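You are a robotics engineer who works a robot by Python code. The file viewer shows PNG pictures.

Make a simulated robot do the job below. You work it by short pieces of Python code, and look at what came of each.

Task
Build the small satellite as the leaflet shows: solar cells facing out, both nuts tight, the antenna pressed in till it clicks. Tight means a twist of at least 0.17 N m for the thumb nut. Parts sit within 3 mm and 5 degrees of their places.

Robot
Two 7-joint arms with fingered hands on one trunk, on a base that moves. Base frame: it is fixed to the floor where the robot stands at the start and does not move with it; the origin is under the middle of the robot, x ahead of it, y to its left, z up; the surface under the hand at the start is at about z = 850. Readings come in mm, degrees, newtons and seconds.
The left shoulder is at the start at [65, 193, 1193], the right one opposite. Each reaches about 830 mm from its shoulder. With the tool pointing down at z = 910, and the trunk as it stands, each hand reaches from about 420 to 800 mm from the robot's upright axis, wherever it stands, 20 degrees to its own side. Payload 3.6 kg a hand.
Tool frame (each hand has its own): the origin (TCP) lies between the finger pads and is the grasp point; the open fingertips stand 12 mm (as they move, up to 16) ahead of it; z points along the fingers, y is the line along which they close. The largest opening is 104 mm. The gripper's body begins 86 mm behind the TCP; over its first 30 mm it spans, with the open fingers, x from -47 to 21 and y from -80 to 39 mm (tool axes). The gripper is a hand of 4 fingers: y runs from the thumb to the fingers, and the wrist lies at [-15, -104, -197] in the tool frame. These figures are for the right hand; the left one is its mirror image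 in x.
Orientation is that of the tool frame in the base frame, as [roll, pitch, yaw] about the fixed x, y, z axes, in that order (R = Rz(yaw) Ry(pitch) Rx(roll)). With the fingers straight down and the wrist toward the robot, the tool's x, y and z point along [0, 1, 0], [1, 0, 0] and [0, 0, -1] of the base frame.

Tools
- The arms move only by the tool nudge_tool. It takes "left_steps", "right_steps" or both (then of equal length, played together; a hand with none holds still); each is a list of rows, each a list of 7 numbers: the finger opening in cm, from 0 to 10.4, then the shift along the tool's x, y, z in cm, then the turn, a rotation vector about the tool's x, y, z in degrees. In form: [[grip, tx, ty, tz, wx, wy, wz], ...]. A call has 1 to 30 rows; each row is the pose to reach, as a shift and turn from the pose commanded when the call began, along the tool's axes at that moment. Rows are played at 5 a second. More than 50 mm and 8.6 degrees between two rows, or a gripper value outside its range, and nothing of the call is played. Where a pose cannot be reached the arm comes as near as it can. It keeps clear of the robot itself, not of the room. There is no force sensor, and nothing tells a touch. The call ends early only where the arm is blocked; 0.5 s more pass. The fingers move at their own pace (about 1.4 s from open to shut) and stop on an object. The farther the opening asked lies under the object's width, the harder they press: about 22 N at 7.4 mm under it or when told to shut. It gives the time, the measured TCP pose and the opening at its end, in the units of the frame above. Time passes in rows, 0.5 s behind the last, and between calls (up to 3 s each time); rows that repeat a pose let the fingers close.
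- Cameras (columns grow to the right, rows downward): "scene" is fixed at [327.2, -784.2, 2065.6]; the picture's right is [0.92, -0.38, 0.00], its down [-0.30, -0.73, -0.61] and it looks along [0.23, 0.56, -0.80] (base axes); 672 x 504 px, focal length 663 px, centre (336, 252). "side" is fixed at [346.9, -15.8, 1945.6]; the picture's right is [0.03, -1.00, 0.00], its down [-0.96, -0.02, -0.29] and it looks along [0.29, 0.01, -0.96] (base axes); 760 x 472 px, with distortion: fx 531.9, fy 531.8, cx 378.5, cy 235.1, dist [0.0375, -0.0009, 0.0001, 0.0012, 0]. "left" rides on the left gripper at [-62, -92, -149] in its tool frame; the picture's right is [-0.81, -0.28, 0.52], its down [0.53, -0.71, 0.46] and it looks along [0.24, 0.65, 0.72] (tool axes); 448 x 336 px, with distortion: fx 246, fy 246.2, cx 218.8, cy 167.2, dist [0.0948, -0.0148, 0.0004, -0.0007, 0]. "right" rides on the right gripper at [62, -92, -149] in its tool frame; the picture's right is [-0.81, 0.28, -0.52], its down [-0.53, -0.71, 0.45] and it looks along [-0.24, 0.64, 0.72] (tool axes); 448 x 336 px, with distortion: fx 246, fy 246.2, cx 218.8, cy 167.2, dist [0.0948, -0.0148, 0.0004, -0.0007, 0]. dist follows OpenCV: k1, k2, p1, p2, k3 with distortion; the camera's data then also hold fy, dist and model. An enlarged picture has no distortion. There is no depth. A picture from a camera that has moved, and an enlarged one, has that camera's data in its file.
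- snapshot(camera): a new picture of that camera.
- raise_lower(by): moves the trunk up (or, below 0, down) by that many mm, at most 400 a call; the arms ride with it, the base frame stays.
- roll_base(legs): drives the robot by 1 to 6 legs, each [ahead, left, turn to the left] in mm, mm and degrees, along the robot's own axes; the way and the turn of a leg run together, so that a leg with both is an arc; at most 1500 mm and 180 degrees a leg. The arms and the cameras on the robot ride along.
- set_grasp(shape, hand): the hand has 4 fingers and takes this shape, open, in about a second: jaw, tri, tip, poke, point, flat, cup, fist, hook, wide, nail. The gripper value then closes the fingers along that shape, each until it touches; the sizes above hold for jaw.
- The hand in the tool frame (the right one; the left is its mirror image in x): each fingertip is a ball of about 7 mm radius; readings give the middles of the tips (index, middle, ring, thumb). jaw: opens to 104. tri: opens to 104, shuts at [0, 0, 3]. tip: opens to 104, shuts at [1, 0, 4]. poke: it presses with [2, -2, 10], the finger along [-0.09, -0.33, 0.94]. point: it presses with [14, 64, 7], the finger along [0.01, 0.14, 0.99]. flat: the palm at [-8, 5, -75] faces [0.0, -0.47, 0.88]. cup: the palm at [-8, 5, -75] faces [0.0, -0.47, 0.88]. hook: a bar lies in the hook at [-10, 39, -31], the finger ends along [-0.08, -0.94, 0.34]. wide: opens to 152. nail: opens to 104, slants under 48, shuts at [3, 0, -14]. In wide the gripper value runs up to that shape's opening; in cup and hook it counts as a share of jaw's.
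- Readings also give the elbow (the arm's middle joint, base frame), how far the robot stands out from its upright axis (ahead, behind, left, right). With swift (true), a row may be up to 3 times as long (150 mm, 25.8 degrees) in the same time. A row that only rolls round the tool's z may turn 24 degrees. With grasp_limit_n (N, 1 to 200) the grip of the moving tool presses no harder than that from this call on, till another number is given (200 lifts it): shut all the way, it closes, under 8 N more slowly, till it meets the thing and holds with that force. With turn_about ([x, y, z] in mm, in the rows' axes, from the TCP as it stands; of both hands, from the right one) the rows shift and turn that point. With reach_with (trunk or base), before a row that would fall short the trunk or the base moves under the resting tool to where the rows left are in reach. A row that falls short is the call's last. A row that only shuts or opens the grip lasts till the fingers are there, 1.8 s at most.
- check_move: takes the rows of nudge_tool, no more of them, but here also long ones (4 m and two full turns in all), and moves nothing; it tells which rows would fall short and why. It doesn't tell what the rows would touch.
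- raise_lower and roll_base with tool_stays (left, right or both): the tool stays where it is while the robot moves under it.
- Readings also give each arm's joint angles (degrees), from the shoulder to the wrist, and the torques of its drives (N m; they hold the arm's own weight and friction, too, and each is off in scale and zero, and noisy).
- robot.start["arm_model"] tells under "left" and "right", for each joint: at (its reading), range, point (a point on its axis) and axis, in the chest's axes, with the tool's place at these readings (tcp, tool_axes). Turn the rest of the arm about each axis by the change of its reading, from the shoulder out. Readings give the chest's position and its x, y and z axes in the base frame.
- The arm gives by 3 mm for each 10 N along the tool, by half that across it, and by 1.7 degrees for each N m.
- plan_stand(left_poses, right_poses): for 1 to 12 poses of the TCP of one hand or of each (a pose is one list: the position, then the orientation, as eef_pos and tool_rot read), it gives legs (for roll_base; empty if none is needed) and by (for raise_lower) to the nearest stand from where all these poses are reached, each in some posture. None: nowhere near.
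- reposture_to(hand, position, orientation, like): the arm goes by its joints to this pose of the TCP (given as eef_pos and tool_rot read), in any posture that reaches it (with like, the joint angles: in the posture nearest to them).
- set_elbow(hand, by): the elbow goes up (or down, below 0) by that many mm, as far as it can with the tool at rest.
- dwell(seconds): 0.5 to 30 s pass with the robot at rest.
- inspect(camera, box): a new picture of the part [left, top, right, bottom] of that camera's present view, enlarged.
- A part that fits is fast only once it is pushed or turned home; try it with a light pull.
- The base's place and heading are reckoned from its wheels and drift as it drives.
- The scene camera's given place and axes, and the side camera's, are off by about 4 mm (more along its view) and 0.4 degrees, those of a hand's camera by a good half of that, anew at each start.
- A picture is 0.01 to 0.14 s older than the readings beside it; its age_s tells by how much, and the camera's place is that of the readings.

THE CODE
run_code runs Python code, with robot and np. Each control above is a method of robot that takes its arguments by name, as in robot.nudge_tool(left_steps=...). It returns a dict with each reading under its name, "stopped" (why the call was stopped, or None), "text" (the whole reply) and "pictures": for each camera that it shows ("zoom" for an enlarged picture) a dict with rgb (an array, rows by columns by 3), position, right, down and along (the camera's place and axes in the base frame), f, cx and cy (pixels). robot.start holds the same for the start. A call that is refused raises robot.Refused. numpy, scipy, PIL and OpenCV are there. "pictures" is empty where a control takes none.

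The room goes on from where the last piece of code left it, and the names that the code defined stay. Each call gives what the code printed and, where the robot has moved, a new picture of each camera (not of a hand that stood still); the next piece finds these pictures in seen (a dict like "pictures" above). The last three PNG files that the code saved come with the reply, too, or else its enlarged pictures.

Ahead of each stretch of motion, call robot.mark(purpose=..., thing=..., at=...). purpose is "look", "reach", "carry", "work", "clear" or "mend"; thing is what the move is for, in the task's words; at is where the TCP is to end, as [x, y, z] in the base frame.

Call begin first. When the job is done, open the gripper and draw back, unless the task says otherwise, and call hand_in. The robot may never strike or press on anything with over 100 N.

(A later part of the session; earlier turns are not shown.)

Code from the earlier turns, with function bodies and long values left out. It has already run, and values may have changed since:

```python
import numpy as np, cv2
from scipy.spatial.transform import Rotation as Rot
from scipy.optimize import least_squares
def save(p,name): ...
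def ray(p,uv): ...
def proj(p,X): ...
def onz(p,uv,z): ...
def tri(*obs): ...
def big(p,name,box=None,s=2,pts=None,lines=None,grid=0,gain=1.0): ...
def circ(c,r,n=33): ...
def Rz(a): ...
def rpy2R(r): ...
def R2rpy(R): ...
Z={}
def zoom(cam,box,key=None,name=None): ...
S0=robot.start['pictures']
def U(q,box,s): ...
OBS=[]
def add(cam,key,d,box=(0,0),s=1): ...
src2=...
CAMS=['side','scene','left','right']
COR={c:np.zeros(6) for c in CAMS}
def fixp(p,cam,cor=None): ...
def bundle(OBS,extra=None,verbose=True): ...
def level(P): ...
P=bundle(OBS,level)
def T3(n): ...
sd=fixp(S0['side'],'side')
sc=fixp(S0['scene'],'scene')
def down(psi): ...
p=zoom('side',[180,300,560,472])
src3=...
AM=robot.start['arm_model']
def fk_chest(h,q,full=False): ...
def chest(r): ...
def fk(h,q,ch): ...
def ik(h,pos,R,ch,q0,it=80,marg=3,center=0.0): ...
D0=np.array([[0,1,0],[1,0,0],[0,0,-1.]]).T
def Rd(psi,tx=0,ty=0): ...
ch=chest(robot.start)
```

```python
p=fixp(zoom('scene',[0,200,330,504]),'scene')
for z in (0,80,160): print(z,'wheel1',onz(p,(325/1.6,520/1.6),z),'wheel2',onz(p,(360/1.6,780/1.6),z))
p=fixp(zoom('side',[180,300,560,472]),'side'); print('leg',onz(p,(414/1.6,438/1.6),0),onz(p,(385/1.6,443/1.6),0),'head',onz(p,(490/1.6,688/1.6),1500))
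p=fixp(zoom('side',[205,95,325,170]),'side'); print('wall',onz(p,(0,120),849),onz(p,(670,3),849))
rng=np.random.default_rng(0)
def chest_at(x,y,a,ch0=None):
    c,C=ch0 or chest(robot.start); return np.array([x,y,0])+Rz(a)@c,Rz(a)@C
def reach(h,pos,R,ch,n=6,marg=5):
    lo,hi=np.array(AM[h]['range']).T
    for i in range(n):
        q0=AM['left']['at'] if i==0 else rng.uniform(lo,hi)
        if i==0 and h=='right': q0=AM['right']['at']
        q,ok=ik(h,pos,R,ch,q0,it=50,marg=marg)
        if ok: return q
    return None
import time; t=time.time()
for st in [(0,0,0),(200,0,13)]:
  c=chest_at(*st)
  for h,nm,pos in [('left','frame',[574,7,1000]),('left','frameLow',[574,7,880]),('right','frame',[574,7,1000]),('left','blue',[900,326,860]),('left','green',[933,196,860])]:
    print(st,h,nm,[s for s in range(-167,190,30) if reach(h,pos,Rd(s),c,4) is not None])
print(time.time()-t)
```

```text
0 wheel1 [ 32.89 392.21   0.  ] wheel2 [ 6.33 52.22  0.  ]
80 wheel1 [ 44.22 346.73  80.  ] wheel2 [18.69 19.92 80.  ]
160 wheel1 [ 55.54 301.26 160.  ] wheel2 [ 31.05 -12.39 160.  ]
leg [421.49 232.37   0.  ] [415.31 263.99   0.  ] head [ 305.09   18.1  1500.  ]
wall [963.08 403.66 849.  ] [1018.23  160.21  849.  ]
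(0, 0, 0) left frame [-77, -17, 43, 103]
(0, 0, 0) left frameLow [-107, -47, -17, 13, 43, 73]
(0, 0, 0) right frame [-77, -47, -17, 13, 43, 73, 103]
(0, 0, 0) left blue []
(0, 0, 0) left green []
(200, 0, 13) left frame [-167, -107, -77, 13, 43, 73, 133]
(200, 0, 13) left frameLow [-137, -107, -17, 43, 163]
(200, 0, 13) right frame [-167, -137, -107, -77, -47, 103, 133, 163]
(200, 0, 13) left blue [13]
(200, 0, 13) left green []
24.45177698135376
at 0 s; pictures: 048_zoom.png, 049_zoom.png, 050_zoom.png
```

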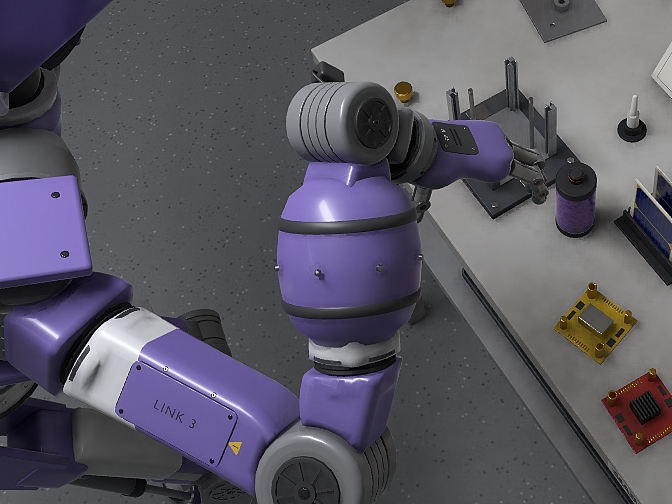

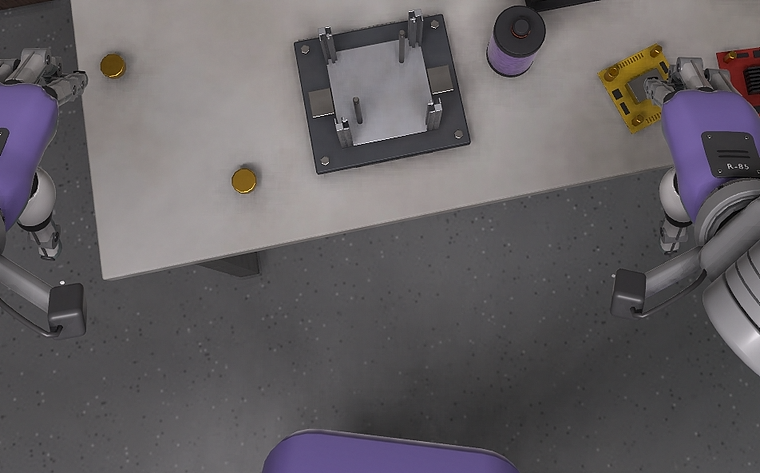

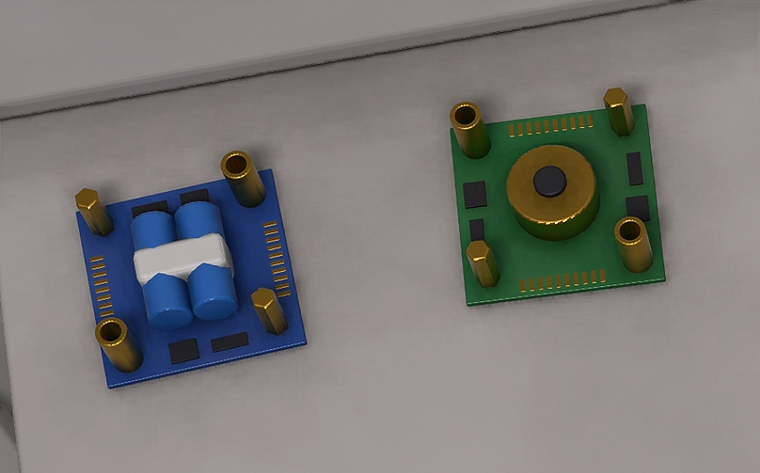

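```python
src4=r'''
def _rotb(a,th):
    K=np.array([[0,-a[2],a[1]],[a[2],0,-a[0]],[-a[1],a[0],0]])
    return np.eye(3)+np.sin(th)[:,None,None]*K+(1-np.cos(th))[:,None,None]*(K@K)
_AM={}
for h in ('left','right'):
    m=AM[h]; A=np.array(m['axis']); A/=np.linalg.norm(A,axis=1)[:,None]
    u,s,vt=np.linalg.svd(np.array(m['tool_axes']).T)
    _AM[h]=(A,np.array(m['point']),np.array(m['at']),np.array(m['tcp']),u@vt,np.array(m['range']).T)
def fkb(h,Q):
    A,Pt,at,tcp,Rt,_=_AM[h]; N=len(Q)
    R=np.tile(np.eye(3),(N,1,1)); t=np.zeros((N,3)); pts=np.zeros((N,7,3)); axs=np.zeros((N,7,3))
    for i in range(7):
        pts[:,i]=R@Pt[i]+t; axs[:,i]=R@A[i]
        R=R@_rotb(A[i],np.radians(Q[:,i]-at[i])); t=pts[:,i]-R@Pt[i]
    return R@tcp+t,R@Rt,pts,axs
def ikb(h,pos,R,ch,Q0,it=60,marg=4,center=0.0):
    c,C=ch; lo,hi=_AM[h][5]; lo=lo+marg; hi=hi-marg
    pos=(np.asarray(pos,float)-c)@C; R=C.T@R
    Q=np.clip(np.atleast_2d(np.array(Q0,float)),lo,hi)
    for k in range(it):
        T,Rt,pts,axs=fkb(h,Q)
        e=np.concatenate([pos-T,150*Rot.from_matrix(R@Rt.transpose(0,2,1)).as_rotvec()],1)
        J=np.concatenate([np.cross(axs,T[:,None]-pts),150*axs],2).transpose(0,2,1)
        W=np.ones_like(Q); en=np.linalg.norm(e,axis=1)
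        for _ in range(2):
            Jw=J*W[:,None,:]; G=Jw.transpose(0,2,1)@np.linalg.inv(Jw@Jw.transpose(0,2,1)+(20+0.1*en**2)[:,None,None]*np.eye(6))
            dq=np.degrees((G@e[:,:,None])[:,:,0])
            if center and k<it-8:
                u=(Q-(lo+hi)/2)/((hi-lo)/2); g=-center*u**5*W
                dq=dq+((np.eye(7)-G@Jw)@g[:,:,None])[:,:,0]*W
            W[((Q>=hi-1e-6)&(dq>0))|((Q<=lo+1e-6)&(dq<0))]=0
        dq*=np.minimum(1,25/(np.abs(dq).max(1)+1e-9))[:,None]
        Q=np.clip(Q+dq,lo,hi)
    return Q,en
def margin(h,Q):
    lo,hi=_AM[h][5]; return np.minimum(Q-lo,hi-Q).min(-1)
def sols(h,pos,R,ch,n=40,seed=0):
    lo,hi=_AM[h][5]; Q,en=ikb(h,pos,R,ch,np.random.default_rng(seed).uniform(lo,hi,(n,7)),it=70,marg=1,center=8)
    Q=Q[en<0.5]; return Q[np.argsort(-margin(h,Q))]
def best(h,pos,R,ch,n=30):
    Q=sols(h,pos,R,ch,n); return int(margin(h,Q[0])) if len(Q) else -1
'''
open('helpers4.py','w').write(src4); exec(src4)
t=time.time()
H=list(range(-167,190,30)); print(H)
for st in [(0,0,0),(100,0,13),(220,0,13)]:
  c=chest_at(*st)
  for h,nm,pos in [('left','frame',[574,7,1000]),('left','frameLow',[574,7,880]),('right','frame',[574,7,1000]),('right','frameLow',[574,7,880]),('left','blue',[900,326,860]),('left','green',[933,196,860])]:
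    print(st,h,nm,[best(h,pos,Rd(s),c) for s in H])
print(time.time()-t)
```

```text
[-167, -137, -107, -77, -47, -17, 13, 43, 73, 103, 133, 163]
(0, 0, 0) left frame [-1, -1, 37, 38, 39, 45, 34, 23, 13, 1, -1, -1]
(0, 0, 0) left frameLow [-1, -1, 36, 47, 52, 49, 33, 28, 17, -1, -1, -1]
(0, 0, 0) right frame [-1, -1, -1, 11, 21, 32, 45, 39, 39, 39, -1, -1]
(0, 0, 0) right frameLow [-1, -1, -1, 13, 24, 35, 46, 50, 46, 36, -1, -1]
(0, 0, 0) left blue [-1, -1, -1, -1, -1, -1, -1, -1, -1, -1, -1, -1]
(0, 0, 0) left green [-1, -1, -1, -1, -1, -1, -1, -1, -1, -1, -1, -1]
(100, 0, 13) left frame [5, 22, 34, 39, 38, 33, 28, 18, 9, 2, -1, -1]
(100, 0, 13) left frameLow [1, 20, 33, 37, 42, 37, 26, 15, 9, 1, -1, -1]
(100, 0, 13) right frame [10, 7, 8, 12, 16, 18, 13, 16, 26, 36, 36, 21]
(100, 0, 13) right frameLow [17, 13, 14, 17, 20, 23, 18, 20, 30, 43, 44, 27]
(100, 0, 13) left blue [-1, -1, -1, -1, -1, -1, -1, -1, -1, -1, -1, -1]
(100, 0, 13) left green [-1, -1, -1, -1, -1, -1, -1, -1, -1, -1, -1, -1]
(220, 0, 13) left frame [25, 38, 34, 20, 11, 8, 14, 17, 11, 9, 10, 14]
(220, 0, 13) left frameLow [26, 37, 38, 25, 16, 13, 18, 12, 8, 7, 10, 16]
(220, 0, 13) right frame [22, 15, 14, 15, 11, -1, -1, -1, -1, 11, 23, 32]
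(220, 0, 13) right frameLow [28, 22, 20, 20, 16, 5, -1, -1, 5, 16, 27, 37]
(220, 0, 13) left blue [-1, -1, -1, -1, -1, -1, 38, 29, -1, -1, -1, -1]
(220, 0, 13) left green [-1, -1, -1, -1, -1, -1, -1, -1, -1, -1, -1, -1]
28.626736640930176
at 0 s; pictures: none, as the robot has not moved
```

```python
p=fixp(zoom('scene',[115,50,250,150]),'scene'); Z['hl']=p
r0=robot.start
RL=rpy2R(r0['left_tool_rot']); TL=np.array(r0['left_eef_pos'])
tips=TL+np.array(r0['left_fingertips'])@RL.T
big(p,'z1.png',s=1.8,pts=np.r_[tips,[TL],[TL+RL@[8,5,-75]]],gain=1.5,grid=50)
p=fixp(zoom('side',[110,240,260,410]),'side'); Z['hl2']=p
big(p,'z2.png',box=(150,0,620,473),s=2.2,pts=np.r_[tips,[TL]],gain=1.5,grid=50)
p=fixp(zoom('scene',[355,135,403,175]),'scene'); Z['cB']=p
big(p,'z3.png',s=1.6,gain=1.5,grid=50)
```

```text
at 0 s; pictures: z1.png, z2.png, z3.png
```

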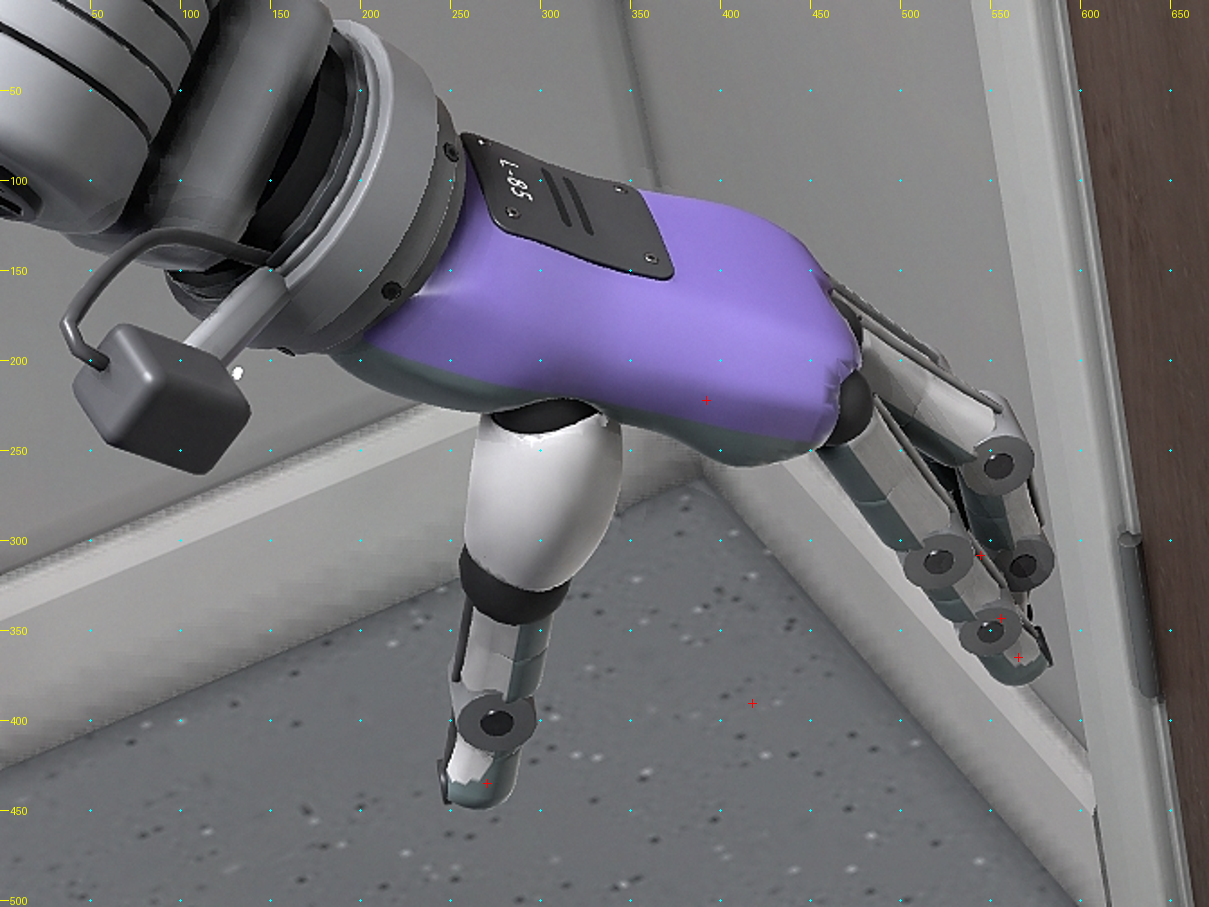

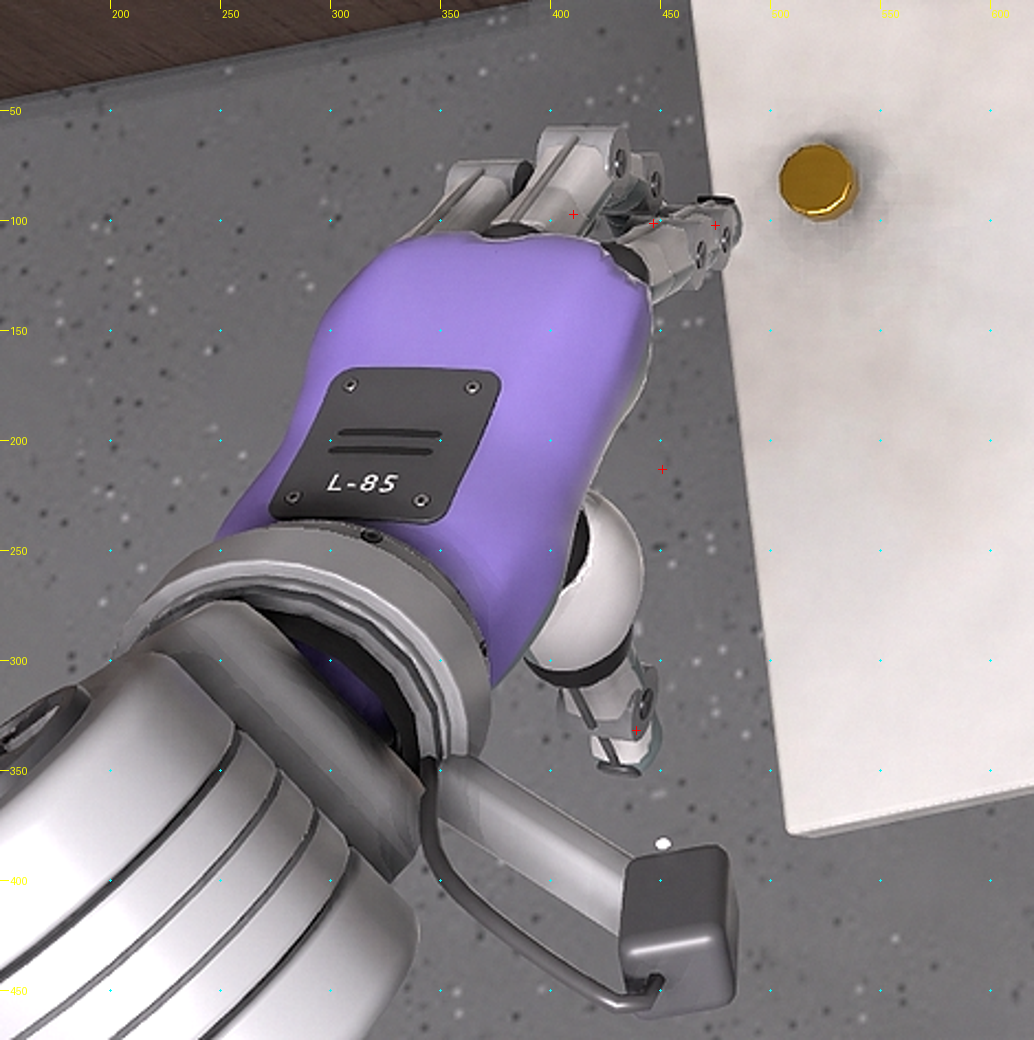

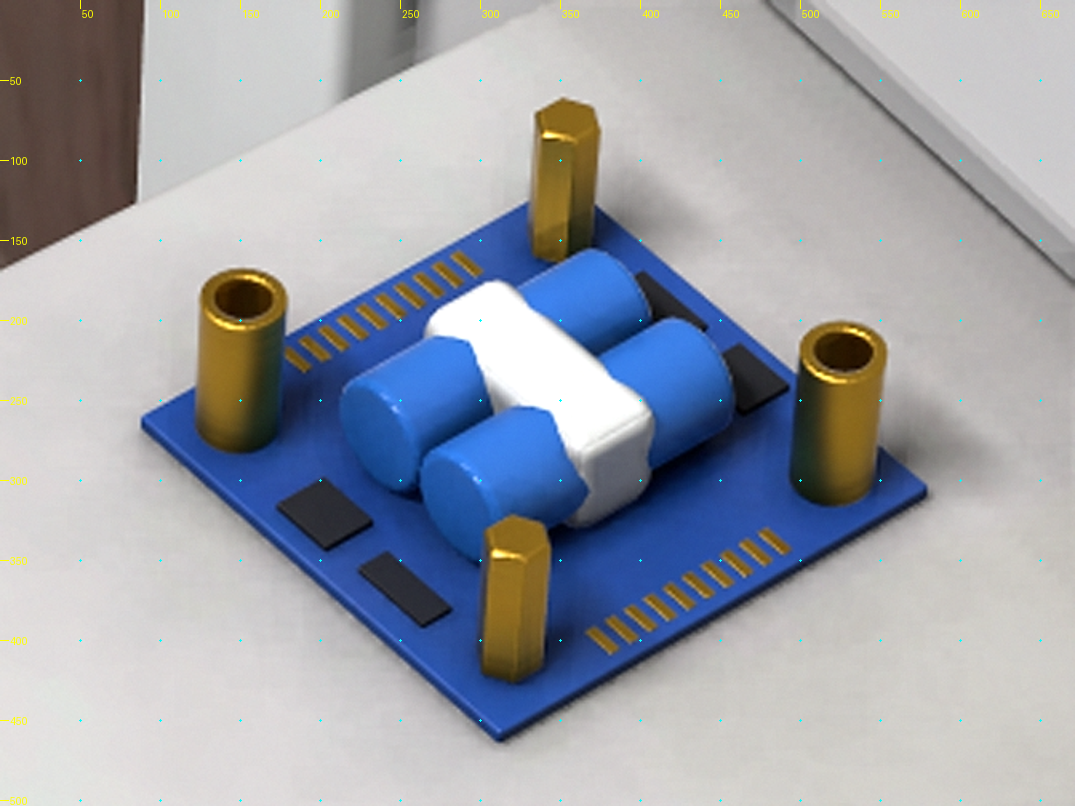

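```python
robot.mark(purpose='reach',thing='blue board',at=[900,326,862])
r=robot.set_grasp(shape='tri',hand='left'); print(r['text'])
r=robot.set_grasp(shape='tri',hand='right'); LAST=r
print(r['right_fingertips'])
RL=rpy2R(r['left_tool_rot']); TL=np.array(r['left_eef_pos'])
tips=TL+np.array(r['left_fingertips'])@RL.T
p=fixp(zoom('scene',[115,50,250,150]),'scene'); Z['hl']=p
big(p,'z1.png',s=1.8,pts=np.r_[tips,[TL]],gain=1.5,grid=50)
p=fixp(zoom('left',[0,60,280,336]),'left'); Z['hl3']=p
big(p,'z2.png',s=2.2,pts=np.r_[tips,[TL]],gain=1.5,grid=50)
print(robot.plan_stand(left_poses=[[900,326,860]+down(15.7)],right_poses=[[933,196,860]+down(9.3)])['text'])
print(robot.plan_stand(right_poses=[[933,196,860]+down(9.3)])['text'])
```

```text
time_s: 0.9
left_eef_pos: [450.1, 225.1, 1188.0]
left_tool_rot: [-180.0, 0.0, 90.1]
left_grip_width: 101.9
left_shape: tri
left_fingertips: [[-9.0, 58.3, 2.6], [9.4, 58.7, 4.5], [24.7, -6.7, -51.0], [-0.1, -59.0, 2.5]]
left_joint angles: [11.6, 124.9, 39.3, 121.5, 100.0, -64.8, 54.7]
left_joint torques: [7.87, 6.82, 5.56, -3.64, -0.48, 0.46, 0.01]
left_elbow: [136.5, 438.7, 1376.2]
right_eef_pos: [469.1, -215.4, 1136.0]
right_tool_rot: [179.9, 0.0, 90.0]
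right_grip_width: 103.4
right_shape: jaw
right_fingertips: [[6.4, 57.9, 2.7], [-11.2, 59.0, 4.8], [-27.2, 58.7, -0.5], [-0.3, -59.0, 1.9]]
right_joint angles: [96.3, 51.9, -34.5, 124.3, -114.1, 110.8, -128.4]
right_joint torques: [11.11, 1.06, 5.09, 1.31, -0.31, -0.41, 0.13]
right_elbow: [263.5, -427.3, 1146.0]
trunk travel left (down, up): [-425.0, 111.0]
robot x, y, heading: [-0.9, -2.2, -0.1]
stands out: [544.0, 260.0, 516.0, 506.0]
chest position: [46.5, 0.6, 1200.7]
chest axes: [[0.8987, 0.0, -0.4386], [0.0, 1.0, 0.0], [0.4386, 0.0, 0.8987]]
[[9.4, 58.2, 3.0], [-8.6, 58.7, 4.2], [-24.9, -7.3, -50.4], [-0.3, -59.0, 1.9]]
legs: [[600.0, 525.0, 0.0]]
by: 0.0
legs: [[225.0, 0.0, 0.0], [0.0, 0.0, 60.0]]
by: 0.0
at 2 s; pictures: scene, side, z1.png, z2.png
```

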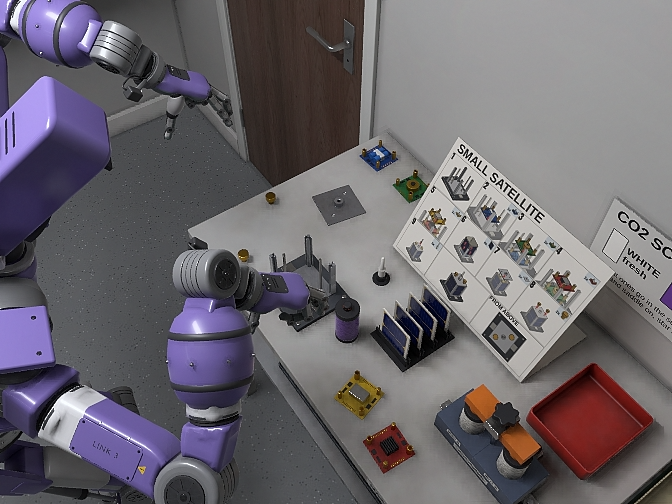

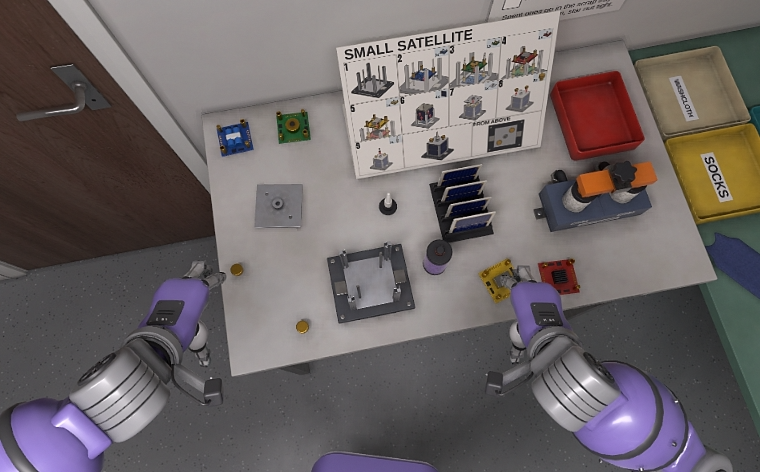

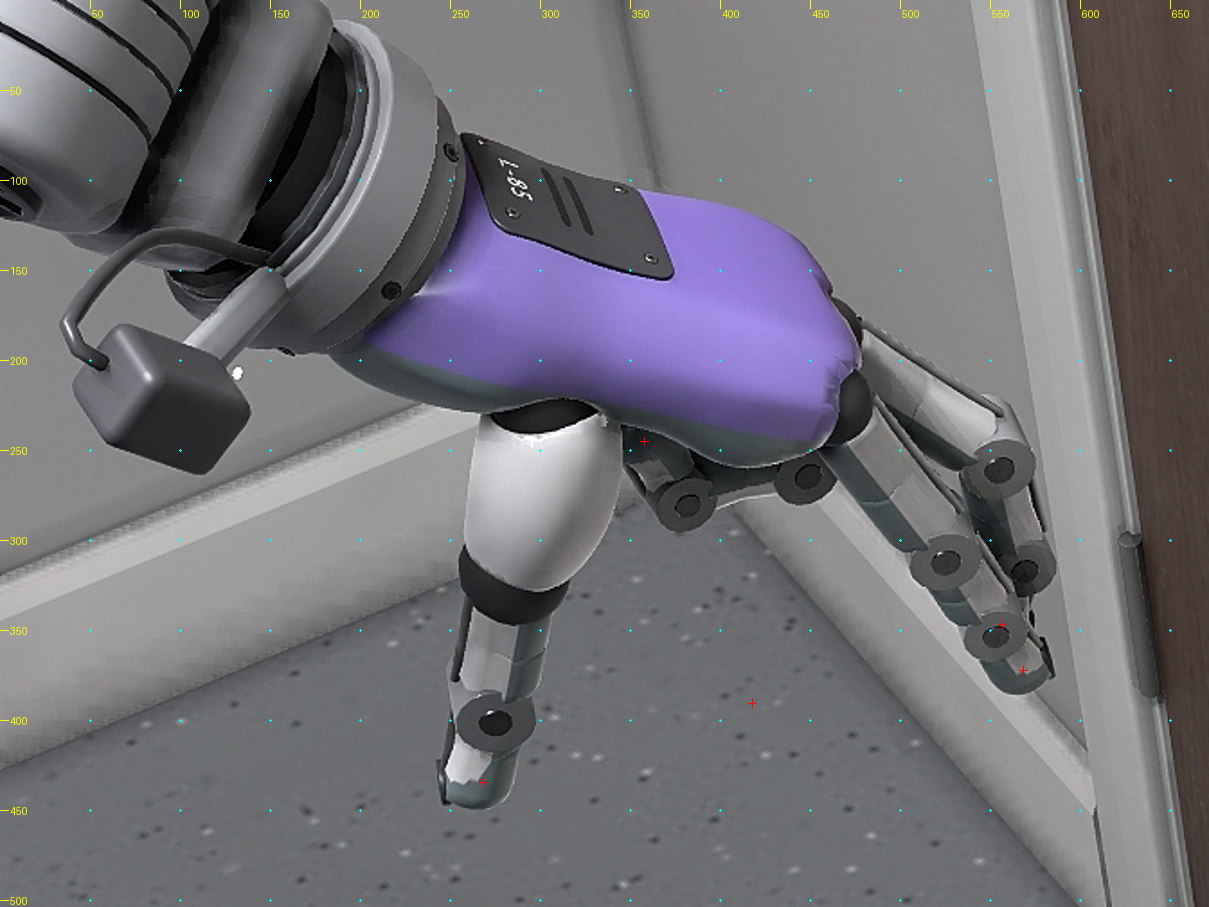

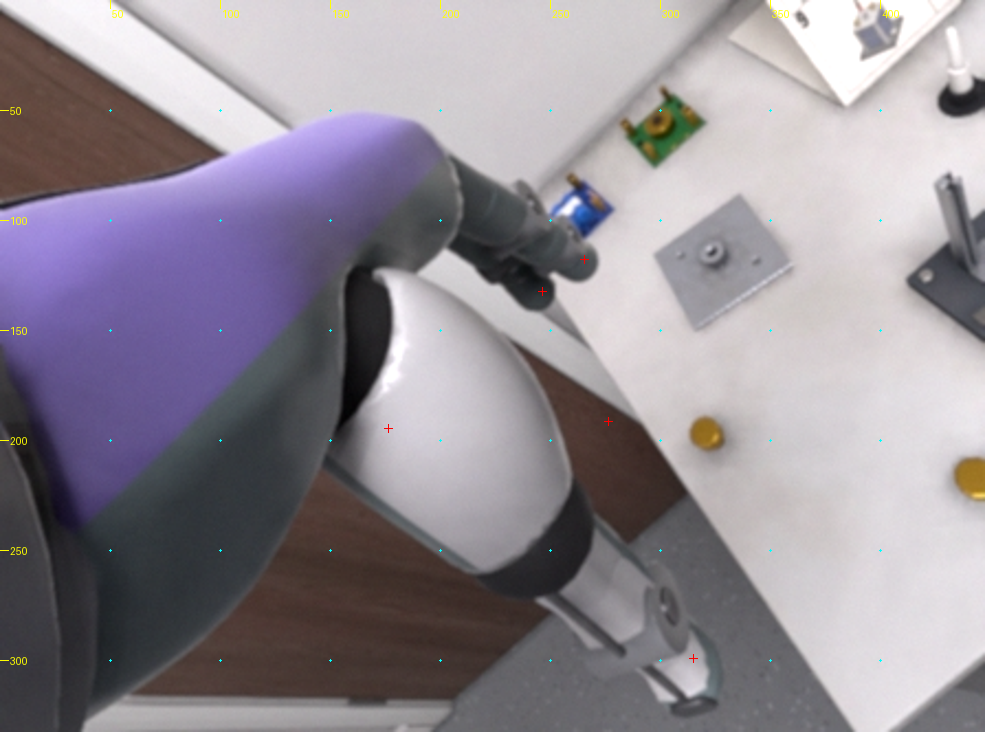

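```python
def onplane(p,uv,pt,n):
    o,d=ray(p,uv); return o+d*((np.asarray(pt)-o)@n)/(d@n)
p=Z['hl']
for nm,uv,x in [('ringPIP',(808,477),20),('ringDIP',(688,505),18),('idxPIP',(938,562),-18),('idxDIP',(995,636),-17),('idxMCP',(845,405),-16),('midPIP',(1000,469),1),('midDIP',(1025,571),1),('thIP',(495,722),-9),('thMCP',(514,580),-5),('thBase',(540,420),-8),('palmlow',(745,466),-18),('palmlow2',(460,411),-18)]:
    X=onplane(p,np.array(uv)/1.8,TL+RL@[x,0,0],RL[:,0]); print(nm,(X-TL)@RL)
# frame geometry
FC=np.mean([P[k] for k in('pFL','pFR','pNL','pNR')],0); FC[2]=0
d=(P['pFL']+P['pFR']-P['pNL']-P['pNR']); e=(P['pFL']-P['pFR']+P['pNL']-P['pNR'])
FY=(np.degrees(np.arctan2(d[1],d[0]))+np.degrees(np.arctan2(e[1],e[0]))-90)/2; print(FC,FY)
toF=lambda X:(np.asarray(X)-FC)@Rz(FY)
fromF=lambda X:np.asarray(X,float)@Rz(FY).T+FC
for k in('pFL','pFR','pNL','pNR','rA','rB','bFL','bFR','bNL','bNR'): print(k,toF(P[k]))
p=fixp(zoom('side',[375,238,405,272]),'side'); Z['sA']=p
big(p,'z1.png',box=(230,0,560,473),s=2.4,gain=1.4,grid=50)
p=fixp(zoom('scene',[305,245,345,305]),'scene'); Z['cA']=p
big(p,'z2.png',box=(170,0,520,504),s=2.4,gain=1.4,grid=50)
```

```text
ringPIP [ 20.    24.36 -39.46]
ringDIP [ 18.    -2.21 -41.78]
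idxPIP [-18.    42.33 -40.19]
idxDIP [-17.    51.88 -15.76]
idxMCP [-16.    29.39 -84.39]
midPIP [  1.    62.2  -44.35]
midDIP [  1.    64.   -15.62]
thIP [ -9.   -54.85 -20.94]
thMCP [ -5.   -43.48 -52.85]
thBase [ -8.   -30.89 -93.09]
palmlow [-18.     6.5  -77.21]
palmlow2 [ -18.    -46.78 -107.81]
[574.22   7.42   0.  ] 12.785688456702623
pFL [ 46.83  46.81 965.24]
pFR [ 46.66 -46.7  965.35]
pNL [-46.72  46.69 965.53]
pNR [-46.77 -46.81 965.36]
rA [ 26.83 -27.08 977.49]
rB [-27.29  27.06 977.17]
bFL [ 59.38  69.21 864.18]
bFR [ 59.2  -68.99 864.32]
bNL [-59.16  69.29 864.3 ]
bNR [-59.13 -69.09 864.18]
at 2 s; pictures: z1.png, z2.png
```

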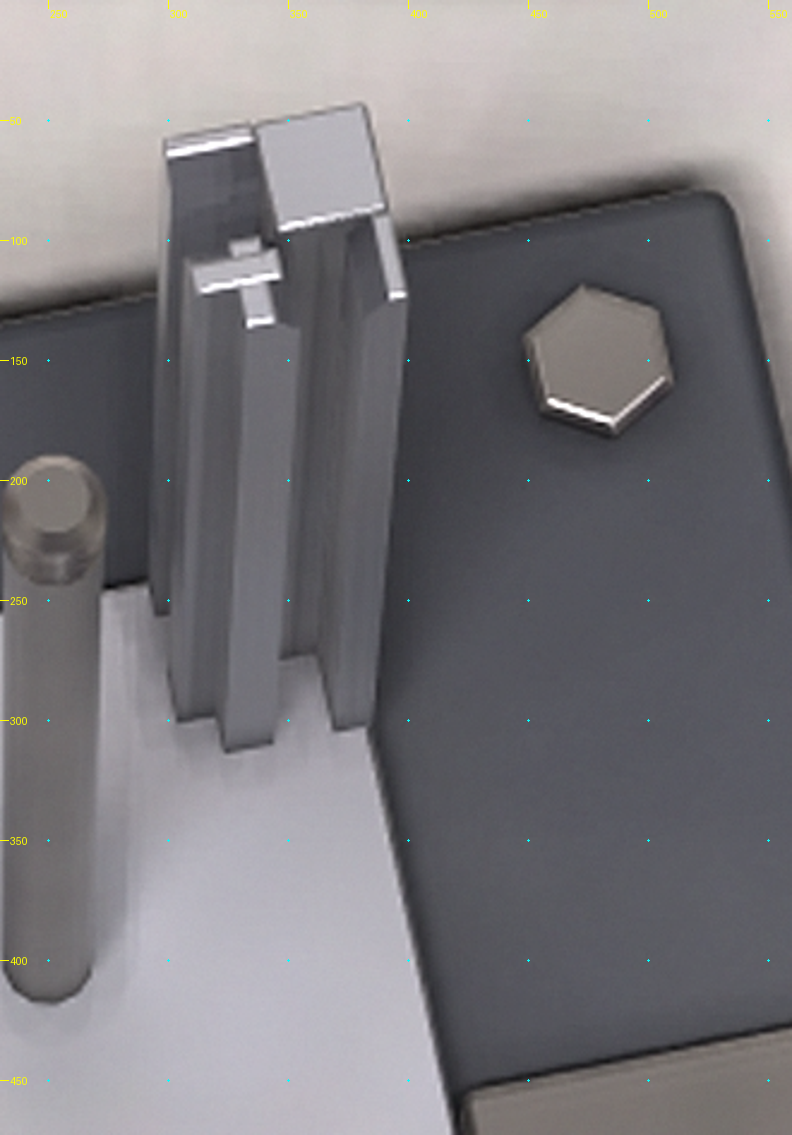

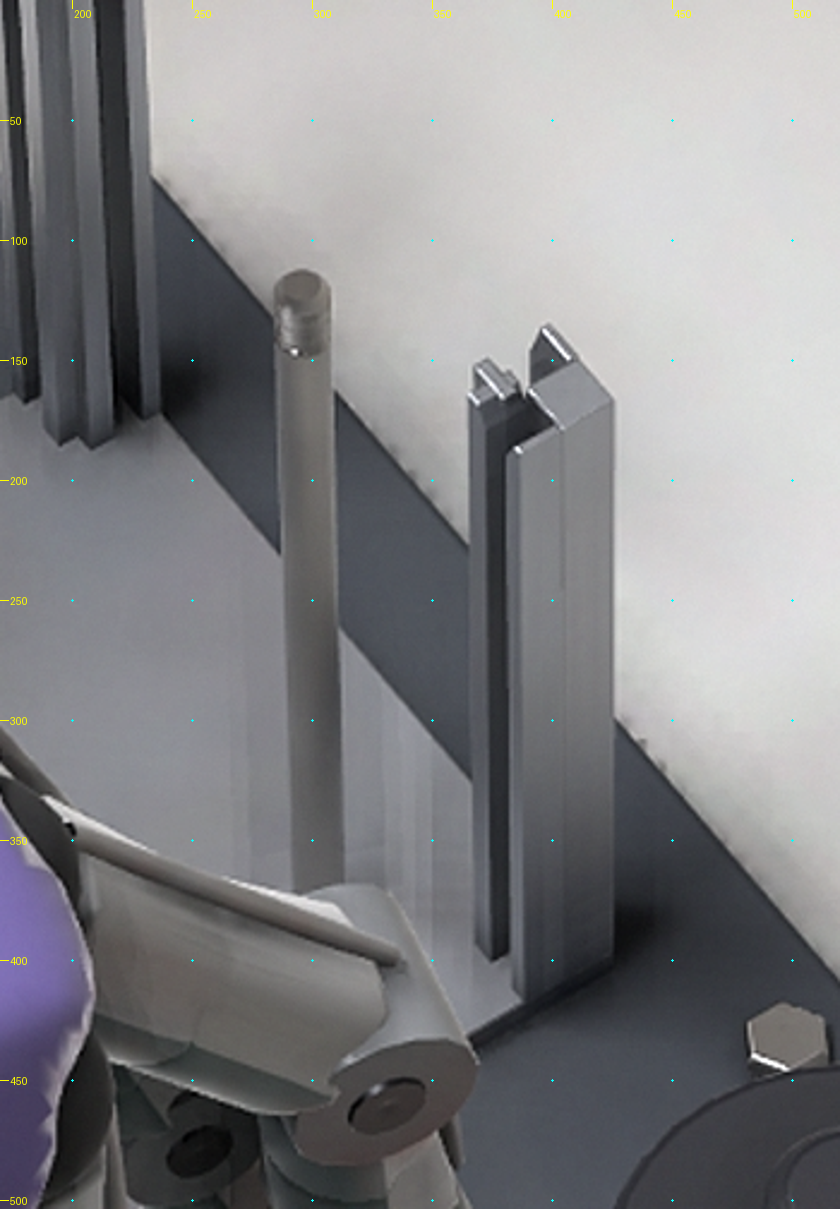

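```python
p=Z['sA']
for nm,uv,z in [('post out',(364,103),965.4),('post in',(279,228),965.4),('post a',(254,123),965.4),('flange o1',(164,139),965.4),('flange o2',(167,154),965.4),('in1',(190,262),965.4),('in2',(197,290),965.4),('in3',(250,323),965.4),('in4',(274,321),965.4),('fl3',(392,297),965.4),('fl4',(407,295),965.4),('rodL',(1,505),975),('rodR',(105,505),975),('rtL',(20,495),977.3),('rtR',(88,495),977.3)]:
    print(nm,toF(onz(p,U(uv,(230,0),2.4),z)))
for z in (863,865,867):
  print(z,[toF(onz(p,U(uv,(230,0),2.4),z))[:2] for uv in [(225,751),(274,742),(334,730),(371,725),(176,722),(156,615)]])
p=Z['cA']
print(toF(onplane(p,U((524,1003),(170,0),2.4),fromF([0,-50.3,0]),Rz(FY)[:,1])),toF(onplane(p,U((492,960),(170,0),2.4),fromF([37,0,0]),Rz(FY)[:,0])))
print(toF(onplane(p,U((302,352),(170,0),2.4),fromF([27,-30,0]),Rz(FY)[:,1])))
# max reach
Q=np.tile(_AM['left'][2],(50,1)); Q[:,3]=np.linspace(2,60,50); T,R,pts,_=fkb('left',Q); dd=np.linalg.norm(pts[:,5]-pts[:,1],axis=1); print(dd.max(),Q[dd.argmax(),3])
for st in [(225,0,13),(260,0,13),(240,80,13),(240,80,25),(220,120,13),(250,40,20),(280,0,20),(270,50,0)]:
    c=chest_at(*st); ed=432-(st[0]*.975+st[1]*.2215)
    f=lambda h,pos,psi:int(np.linalg.norm(np.array(pos)+Rd(psi)@[15 if h=='left' else -15,-104,-197]-(c[0]+c[1]@[20,192.6 if h=='left' else -192.6,0])))
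    print(st,int(ed),'blueL',f('left',[900,326,862],15.7),'greenL',f('left',[933,196,862],9.3),'greenR',f('right',[933,196,862],9.3))
```

```text
post out [ 49.8  -49.93 965.4 ]
post in [ 43.4  -43.61 965.4 ]
post a [ 49.87 -43.46 965.4 ]
flange o1 [ 49.94 -38.17 965.4 ]
flange o2 [ 49.02 -38.16 965.4 ]
in1 [ 42.41 -38.17 965.4 ]
in2 [ 40.69 -38.23 965.4 ]
in3 [ 38.16 -40.83 965.4 ]
in4 [ 38.01 -42.21 965.4 ]
fl3 [ 38.08 -49.17 965.4 ]
fl4 [ 38.03 -50.04 965.4 ]
rodL [ 27.81 -24.15 975.  ]
rodR [ 26.66 -29.95 975.  ]
rtL [ 27.57 -25.2  977.3 ]
rtR [ 26.82 -28.98 977.3 ]
863 [array([ 38.7 , -40.72]), array([ 38.67, -43.87]), array([ 38.69, -47.74]), array([ 38.55, -50.1 ]), array([ 41.15, -38.06]), array([ 48.24, -38.21])]
865 [array([ 38.21, -40.6 ]), array([ 38.17, -43.74]), array([ 38.2, -47.6]), array([ 38.06, -49.96]), array([ 40.66, -37.94]), array([ 47.73, -38.09])]
867 [array([ 37.72, -40.47]), array([ 37.68, -43.61]), array([ 37.71, -47.47]), array([ 37.57, -49.82]), array([ 40.16, -37.82]), array([ 47.22, -37.97])]
[ 37.81 -50.3  865.55] [ 37.   -45.44 868.61]
[ 24.87 -30.   970.73]
602.8672762454017 11.46938775510204
(225, 0, 13) 212 blueL 577 greenL 598 greenR 618
(260, 0, 13) 178 blueL 544 greenL 564 greenR 590
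(240, 80, 13) 180 blueL 553 greenL 590 greenR 566
(240, 80, 25) 180 blueL 594 greenL 631 greenR 525
(220, 120, 13) 190 blueL 572 greenL 616 greenR 567
(250, 40, 20) 179 blueL 571 greenL 600 greenR 553
(280, 0, 20) 159 blueL 548 greenL 569 greenR 551
(270, 50, 0) 157 blueL 485 greenL 513 greenR 599
at 2 s; pictures: none, as the robot has not moved
```

```python
p=fixp(zoom('scene',[0,130,260,504]),'scene')
L=[]
for z in (100,850):
    L.append(np.array([[150,-300,z],[150,300,z]]));L.append(np.array([[0,0,z],[150,0,z]]))
L.append(np.array([[100,0,0],[100,0,1200]]))
big(p,'z1.png',box=(120,0,560,504),s=2.2,gain=1.8,lines=L)
for pos in ([1100,-300,900],[1050,0,900],[1000,100,860],[1000,-100,860]):
    print(pos,robot.plan_stand(left_poses=[pos+down(13)])['text'].replace('\n',' '),'|',robot.plan_stand(right_poses=[pos+down(13)])['text'].replace('\n',' '))
```

```text
[1100, -300, 900] legs: [[375.0, -375.0, 0.0], [0.0, 0.0, -30.0]] by: 0.0 | legs: [[375.0, -300.0, 0.0], [0.0, 0.0, 30.0]] by: 0.0
[1050, 0, 900] legs: [[300.0, -150.0, 0.0], [0.0, 0.0, -30.0]] by: -100.0 | legs: [[300.0, -75.0, 0.0], [0.0, 0.0, 60.0]] by: 0.0
[1000, 100, 860] legs: [[300.0, -150.0, 0.0], [0.0, 0.0, -15.0]] by: -100.0 | legs: [[225.0, 0.0, 0.0], [0.0, 0.0, 60.0]] by: -100.0
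[1000, -100, 860] legs: [[375.0, -300.0, 0.0]] by: 0.0 | legs: [[300.0, -75.0, 0.0], [0.0, 0.0, 15.0]] by: -100.0
at 2 s; pictures: scene, side, z1.png
```

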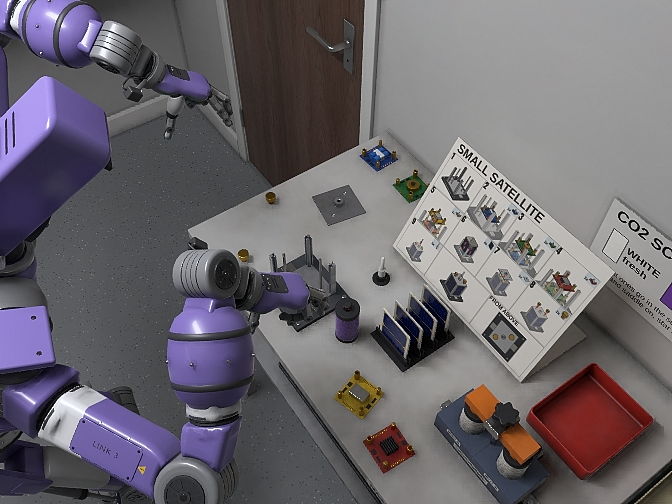

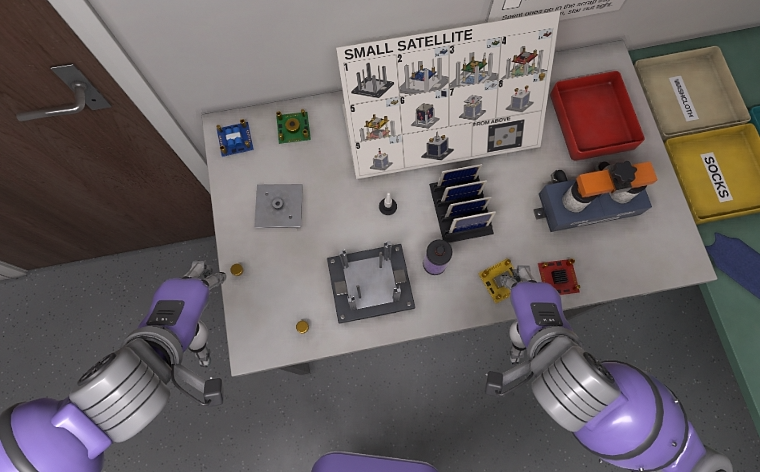

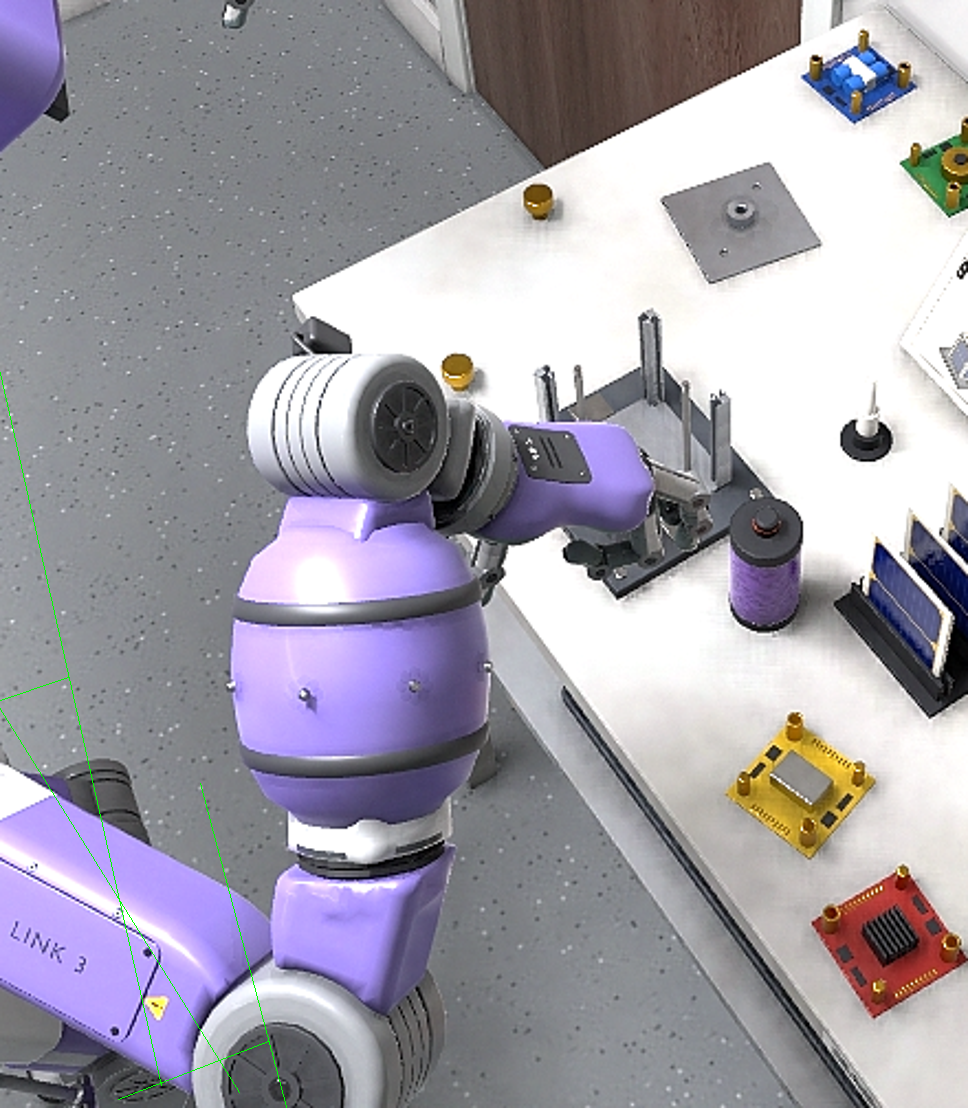

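```python
src5=r'''
from scipy.spatial.transform import Slerp
def pose(h,r=None):
    r=r or LAST; return np.array(r[h+'_eef_pos'],float),rpy2R(r[h+'_tool_rot'])
def heading(R): return np.degrees(np.arctan2(R[1,1],R[0,1]))
def status(r=None):
    r=r or LAST
    print('t',r['time_s'],'stopped',r['stopped'],'base',r['robot x, y, heading'],'chest',r['chest position'])
    for h in('left','right'):
        T,R=pose(h,r); print(h,T,'head %.1f'%heading(R),'zaxis',R[:,2]*57.3,'w',r[h+'_grip_width'],'q',r[h+'_joint angles'])
def mkpath(T0,R0,g0,wps,step=40,dstep=7.5,ease=True,smooth=0.25):
    """wps: list of (pos,R,grip[,step]); returns list of (pos,R,grip), corners rounded, eased at both ends"""
    Ts=[np.asarray(T0,float)]; Rs=[R0]; gs=[g0]; s=[0.]
    for w in wps:
        st=w[3] if len(w)>3 else step
        a=np.degrees(np.linalg.norm(Rot.from_matrix(Rs[-1].T@w[1]).as_rotvec()))
        s.append(s[-1]+max(np.linalg.norm(np.asarray(w[0])-Ts[-1])/st,a/dstep,1e-3)); Ts.append(np.asarray(w[0],float)); Rs.append(w[1]); gs.append(w[2])
    s=np.array(s); Ts=np.array(Ts); L=s[-1]; sl=Slerp(s,Rot.from_matrix(Rs))
    n=int(np.ceil(L+(1.0 if ease else 0)))
    v=np.ones(n)
    if ease and n>2: v[0]=.55; v[-1]=.45
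    u=np.cumsum(v)/v.sum()*L; out=[]
    for k,x in enumerate(u):
        x=min(x,L); w=min(smooth*4,x,L-x); xs=x+np.linspace(-w,w,9)
        T=np.stack([np.interp(xs,s,Ts[:,i]) for i in range(3)],1).mean(0)
        out.append((T,sl(x).as_matrix(),float(np.interp(x,s,gs))))
    return out
def torows(T0,R0,path):
    return [[round(float(g),3)]+[float(a) for a in (R0.T@(T-T0))/10]+[float(a) for a in np.degrees(Rot.from_matrix(R0.T@R).as_rotvec())] for T,R,g in path]
CMD={}; GR={'left':10.4,'right':10.4}
def sync(h=None):
    for k in ([h] if h else ('left','right')): CMD[k]=pose(k)
def play(paths,check=False,**kw):
    global LAST
    n=max(len(p) for p in paths.values())
    paths={h:p+[p[-1]]*(n-len(p)) for h,p in paths.items()}
    if check:
        idx=list(range(n)) if n<=30 else [int(round(i)) for i in np.linspace(0,n-1,30)]
        r=robot.check_move(**{h+'_steps':torows(*CMD[h],[p[i] for i in idx]) for h,p in paths.items()}); print(n,'rows:',r['text']); return r
    k=int(np.ceil(n/30)); m=int(np.ceil(n/k))
    for i in range(0,n,m):
        r=robot.nudge_tool(**{h+'_steps':torows(*CMD[h],p[i:i+m]) for h,p in paths.items()},**kw); LAST=r
        for h,p in paths.items():
            e=p[i:i+m][-1]; CMD[h]=(e[0],e[1]); GR[h]=e[2]
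        err={h:np.linalg.norm(pose(h)[0]-CMD[h][0]) for h in paths}
        if r['stopped'] or max(err.values())>8:
            print('STOP',r['stopped'],err,r['text'][:400]); break
    return r
def P_(h,wps,**kw): return mkpath(*CMD[h],GR[h],wps,**kw)
def go(h,wps,check=False,step=40,dstep=7.5,smooth=.25,**kw): return play({h:P_(h,wps,step=step,dstep=dstep,smooth=smooth)},check=check,**kw)
def grip(h,g,n=1,**kw): return play({h:[(*CMD[h],g)]*n},**kw)
def arc(x,y,a):
    x0,y0,a0=LAST['robot x, y, heading']; d=(Rz(a0).T@[x-x0,y-y0,0])[:2]; th=np.radians(a-a0)
    if abs(th)>1e-4: d=np.linalg.solve(np.array([[np.sin(th),-(1-np.cos(th))],[1-np.cos(th),np.sin(th)]])/th,d)
    return [float(d[0]),float(d[1]),float(a-a0)]
'''
open('helpers5.py','w').write(src5); exec(src5)
def fitboard(d):
    ks=[k for k in d if k in P]; A=np.array([d[k] for k in ks],float); B=np.array([P[k][:2] for k in ks])
    a=A-A.mean(0); b=B-B.mean(0); th=np.arctan2((a[:,0]*b[:,1]-a[:,1]*b[:,0]).sum(),(a*b).sum())
    c=B.mean(0)-Rz(np.degrees(th))[:2,:2]@A.mean(0); return c,np.degrees(th)
BLUE=fitboard({'Bt1':(27,-27),'Bt2':(-27,27),'Bh1':(27,27),'Bh2':(-27,-27),'BcFR':(36,-36),'BcNL':(-36,36),'BcNR':(-36,-36)})
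GREEN=fitboard({'Gt1':(27,27),'Gt2':(-27,-27),'Gh2':(-27,27),'GcNL':(-36,36),'GcNR':(-36,-36),'Gcap':(0,0)})
RED=fitboard({'Rt1':(27,-27),'Rh1':(27,27),'Rh2':(-27,-27),'RcFL':(36,36),'RcNR':(-36,-36)})
YEL=fitboard({'Yt1':(27,27),'Yt2':(-27,-27),'Yh1':(27,-27),'Yh2':(-27,27),'YcFL':(36,36),'YcFR':(36,-36),'YcNL':(-36,36),'YcNR':(-36,-36)})
LID=fitboard({'LcFL':(50,50),'LcFR':(50,-50),'LcNL':(-50,50),'LcNR':(-50,-50),'Lh1':(27,27),'Lh2':(-27,-27),'Lb':(0,0)})
print(BLUE,GREEN,RED,YEL,LID)
robot.mark(purpose='reach',thing='blue board',at=[900,326,864])
leg=arc(240,65,14); print(leg)
LAST=robot.roll_base(legs=[leg]); status(); sync()
print(LAST['text'][:300])
```

```text
(array([900.36, 326.27]), np.float64(15.64929388862573)) (array([933.41, 195.87]), np.float64(9.584939720976966)) (array([ 596.9 , -385.76]), np.float64(8.72736372861716)) (array([ 587.18, -267.32]), np.float64(28.346493348781767)) (array([742.09, 214.01]), np.float64(2.229560425676766))
[247.88634441884722, 37.651503983689025, 14.1]
t 8.1 stopped stopped in leg 1: the robot was blocked (the scanner: something stands in the base's way); the commanded pose is now the measured one base [212.6, 58.1, 12.8] chest [259.9, 67.6, 1202.6]
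left [ 604.   375.2 1189.8] head 12.6 zaxis [  0.    0.  -57.3] w 101.9 q [11.6, 124.9, 39.3, 121.5, 100.0, -64.8, 54.7]
right [ 717.3  -52.2 1137. ] head 12.5 zaxis [  0.08   0.12 -57.3 ] w 102.1 q [96.3, 51.9, -34.5, 124.3, -114.1, 110.8, -128.4]
time_s: 8.1
left_eef_pos: [604.0, 375.2, 1189.8]
left_tool_rot: [180.0, 0.0, 102.6]
left_grip_width: 101.9
left_shape: tri
left_fingertips: [[-9.0, 58.3, 2.6], [9.4, 58.7, 4.5], [25.3, -7.5, -55.0], [-0.3, -59.8, 1.9]]
left_joint angles: [11.6, 124.9, 39.3, 121.5, 100.0, -64.8, 54.7]
left_joint torq
at 8 s; pictures: scene, right, left, side
```

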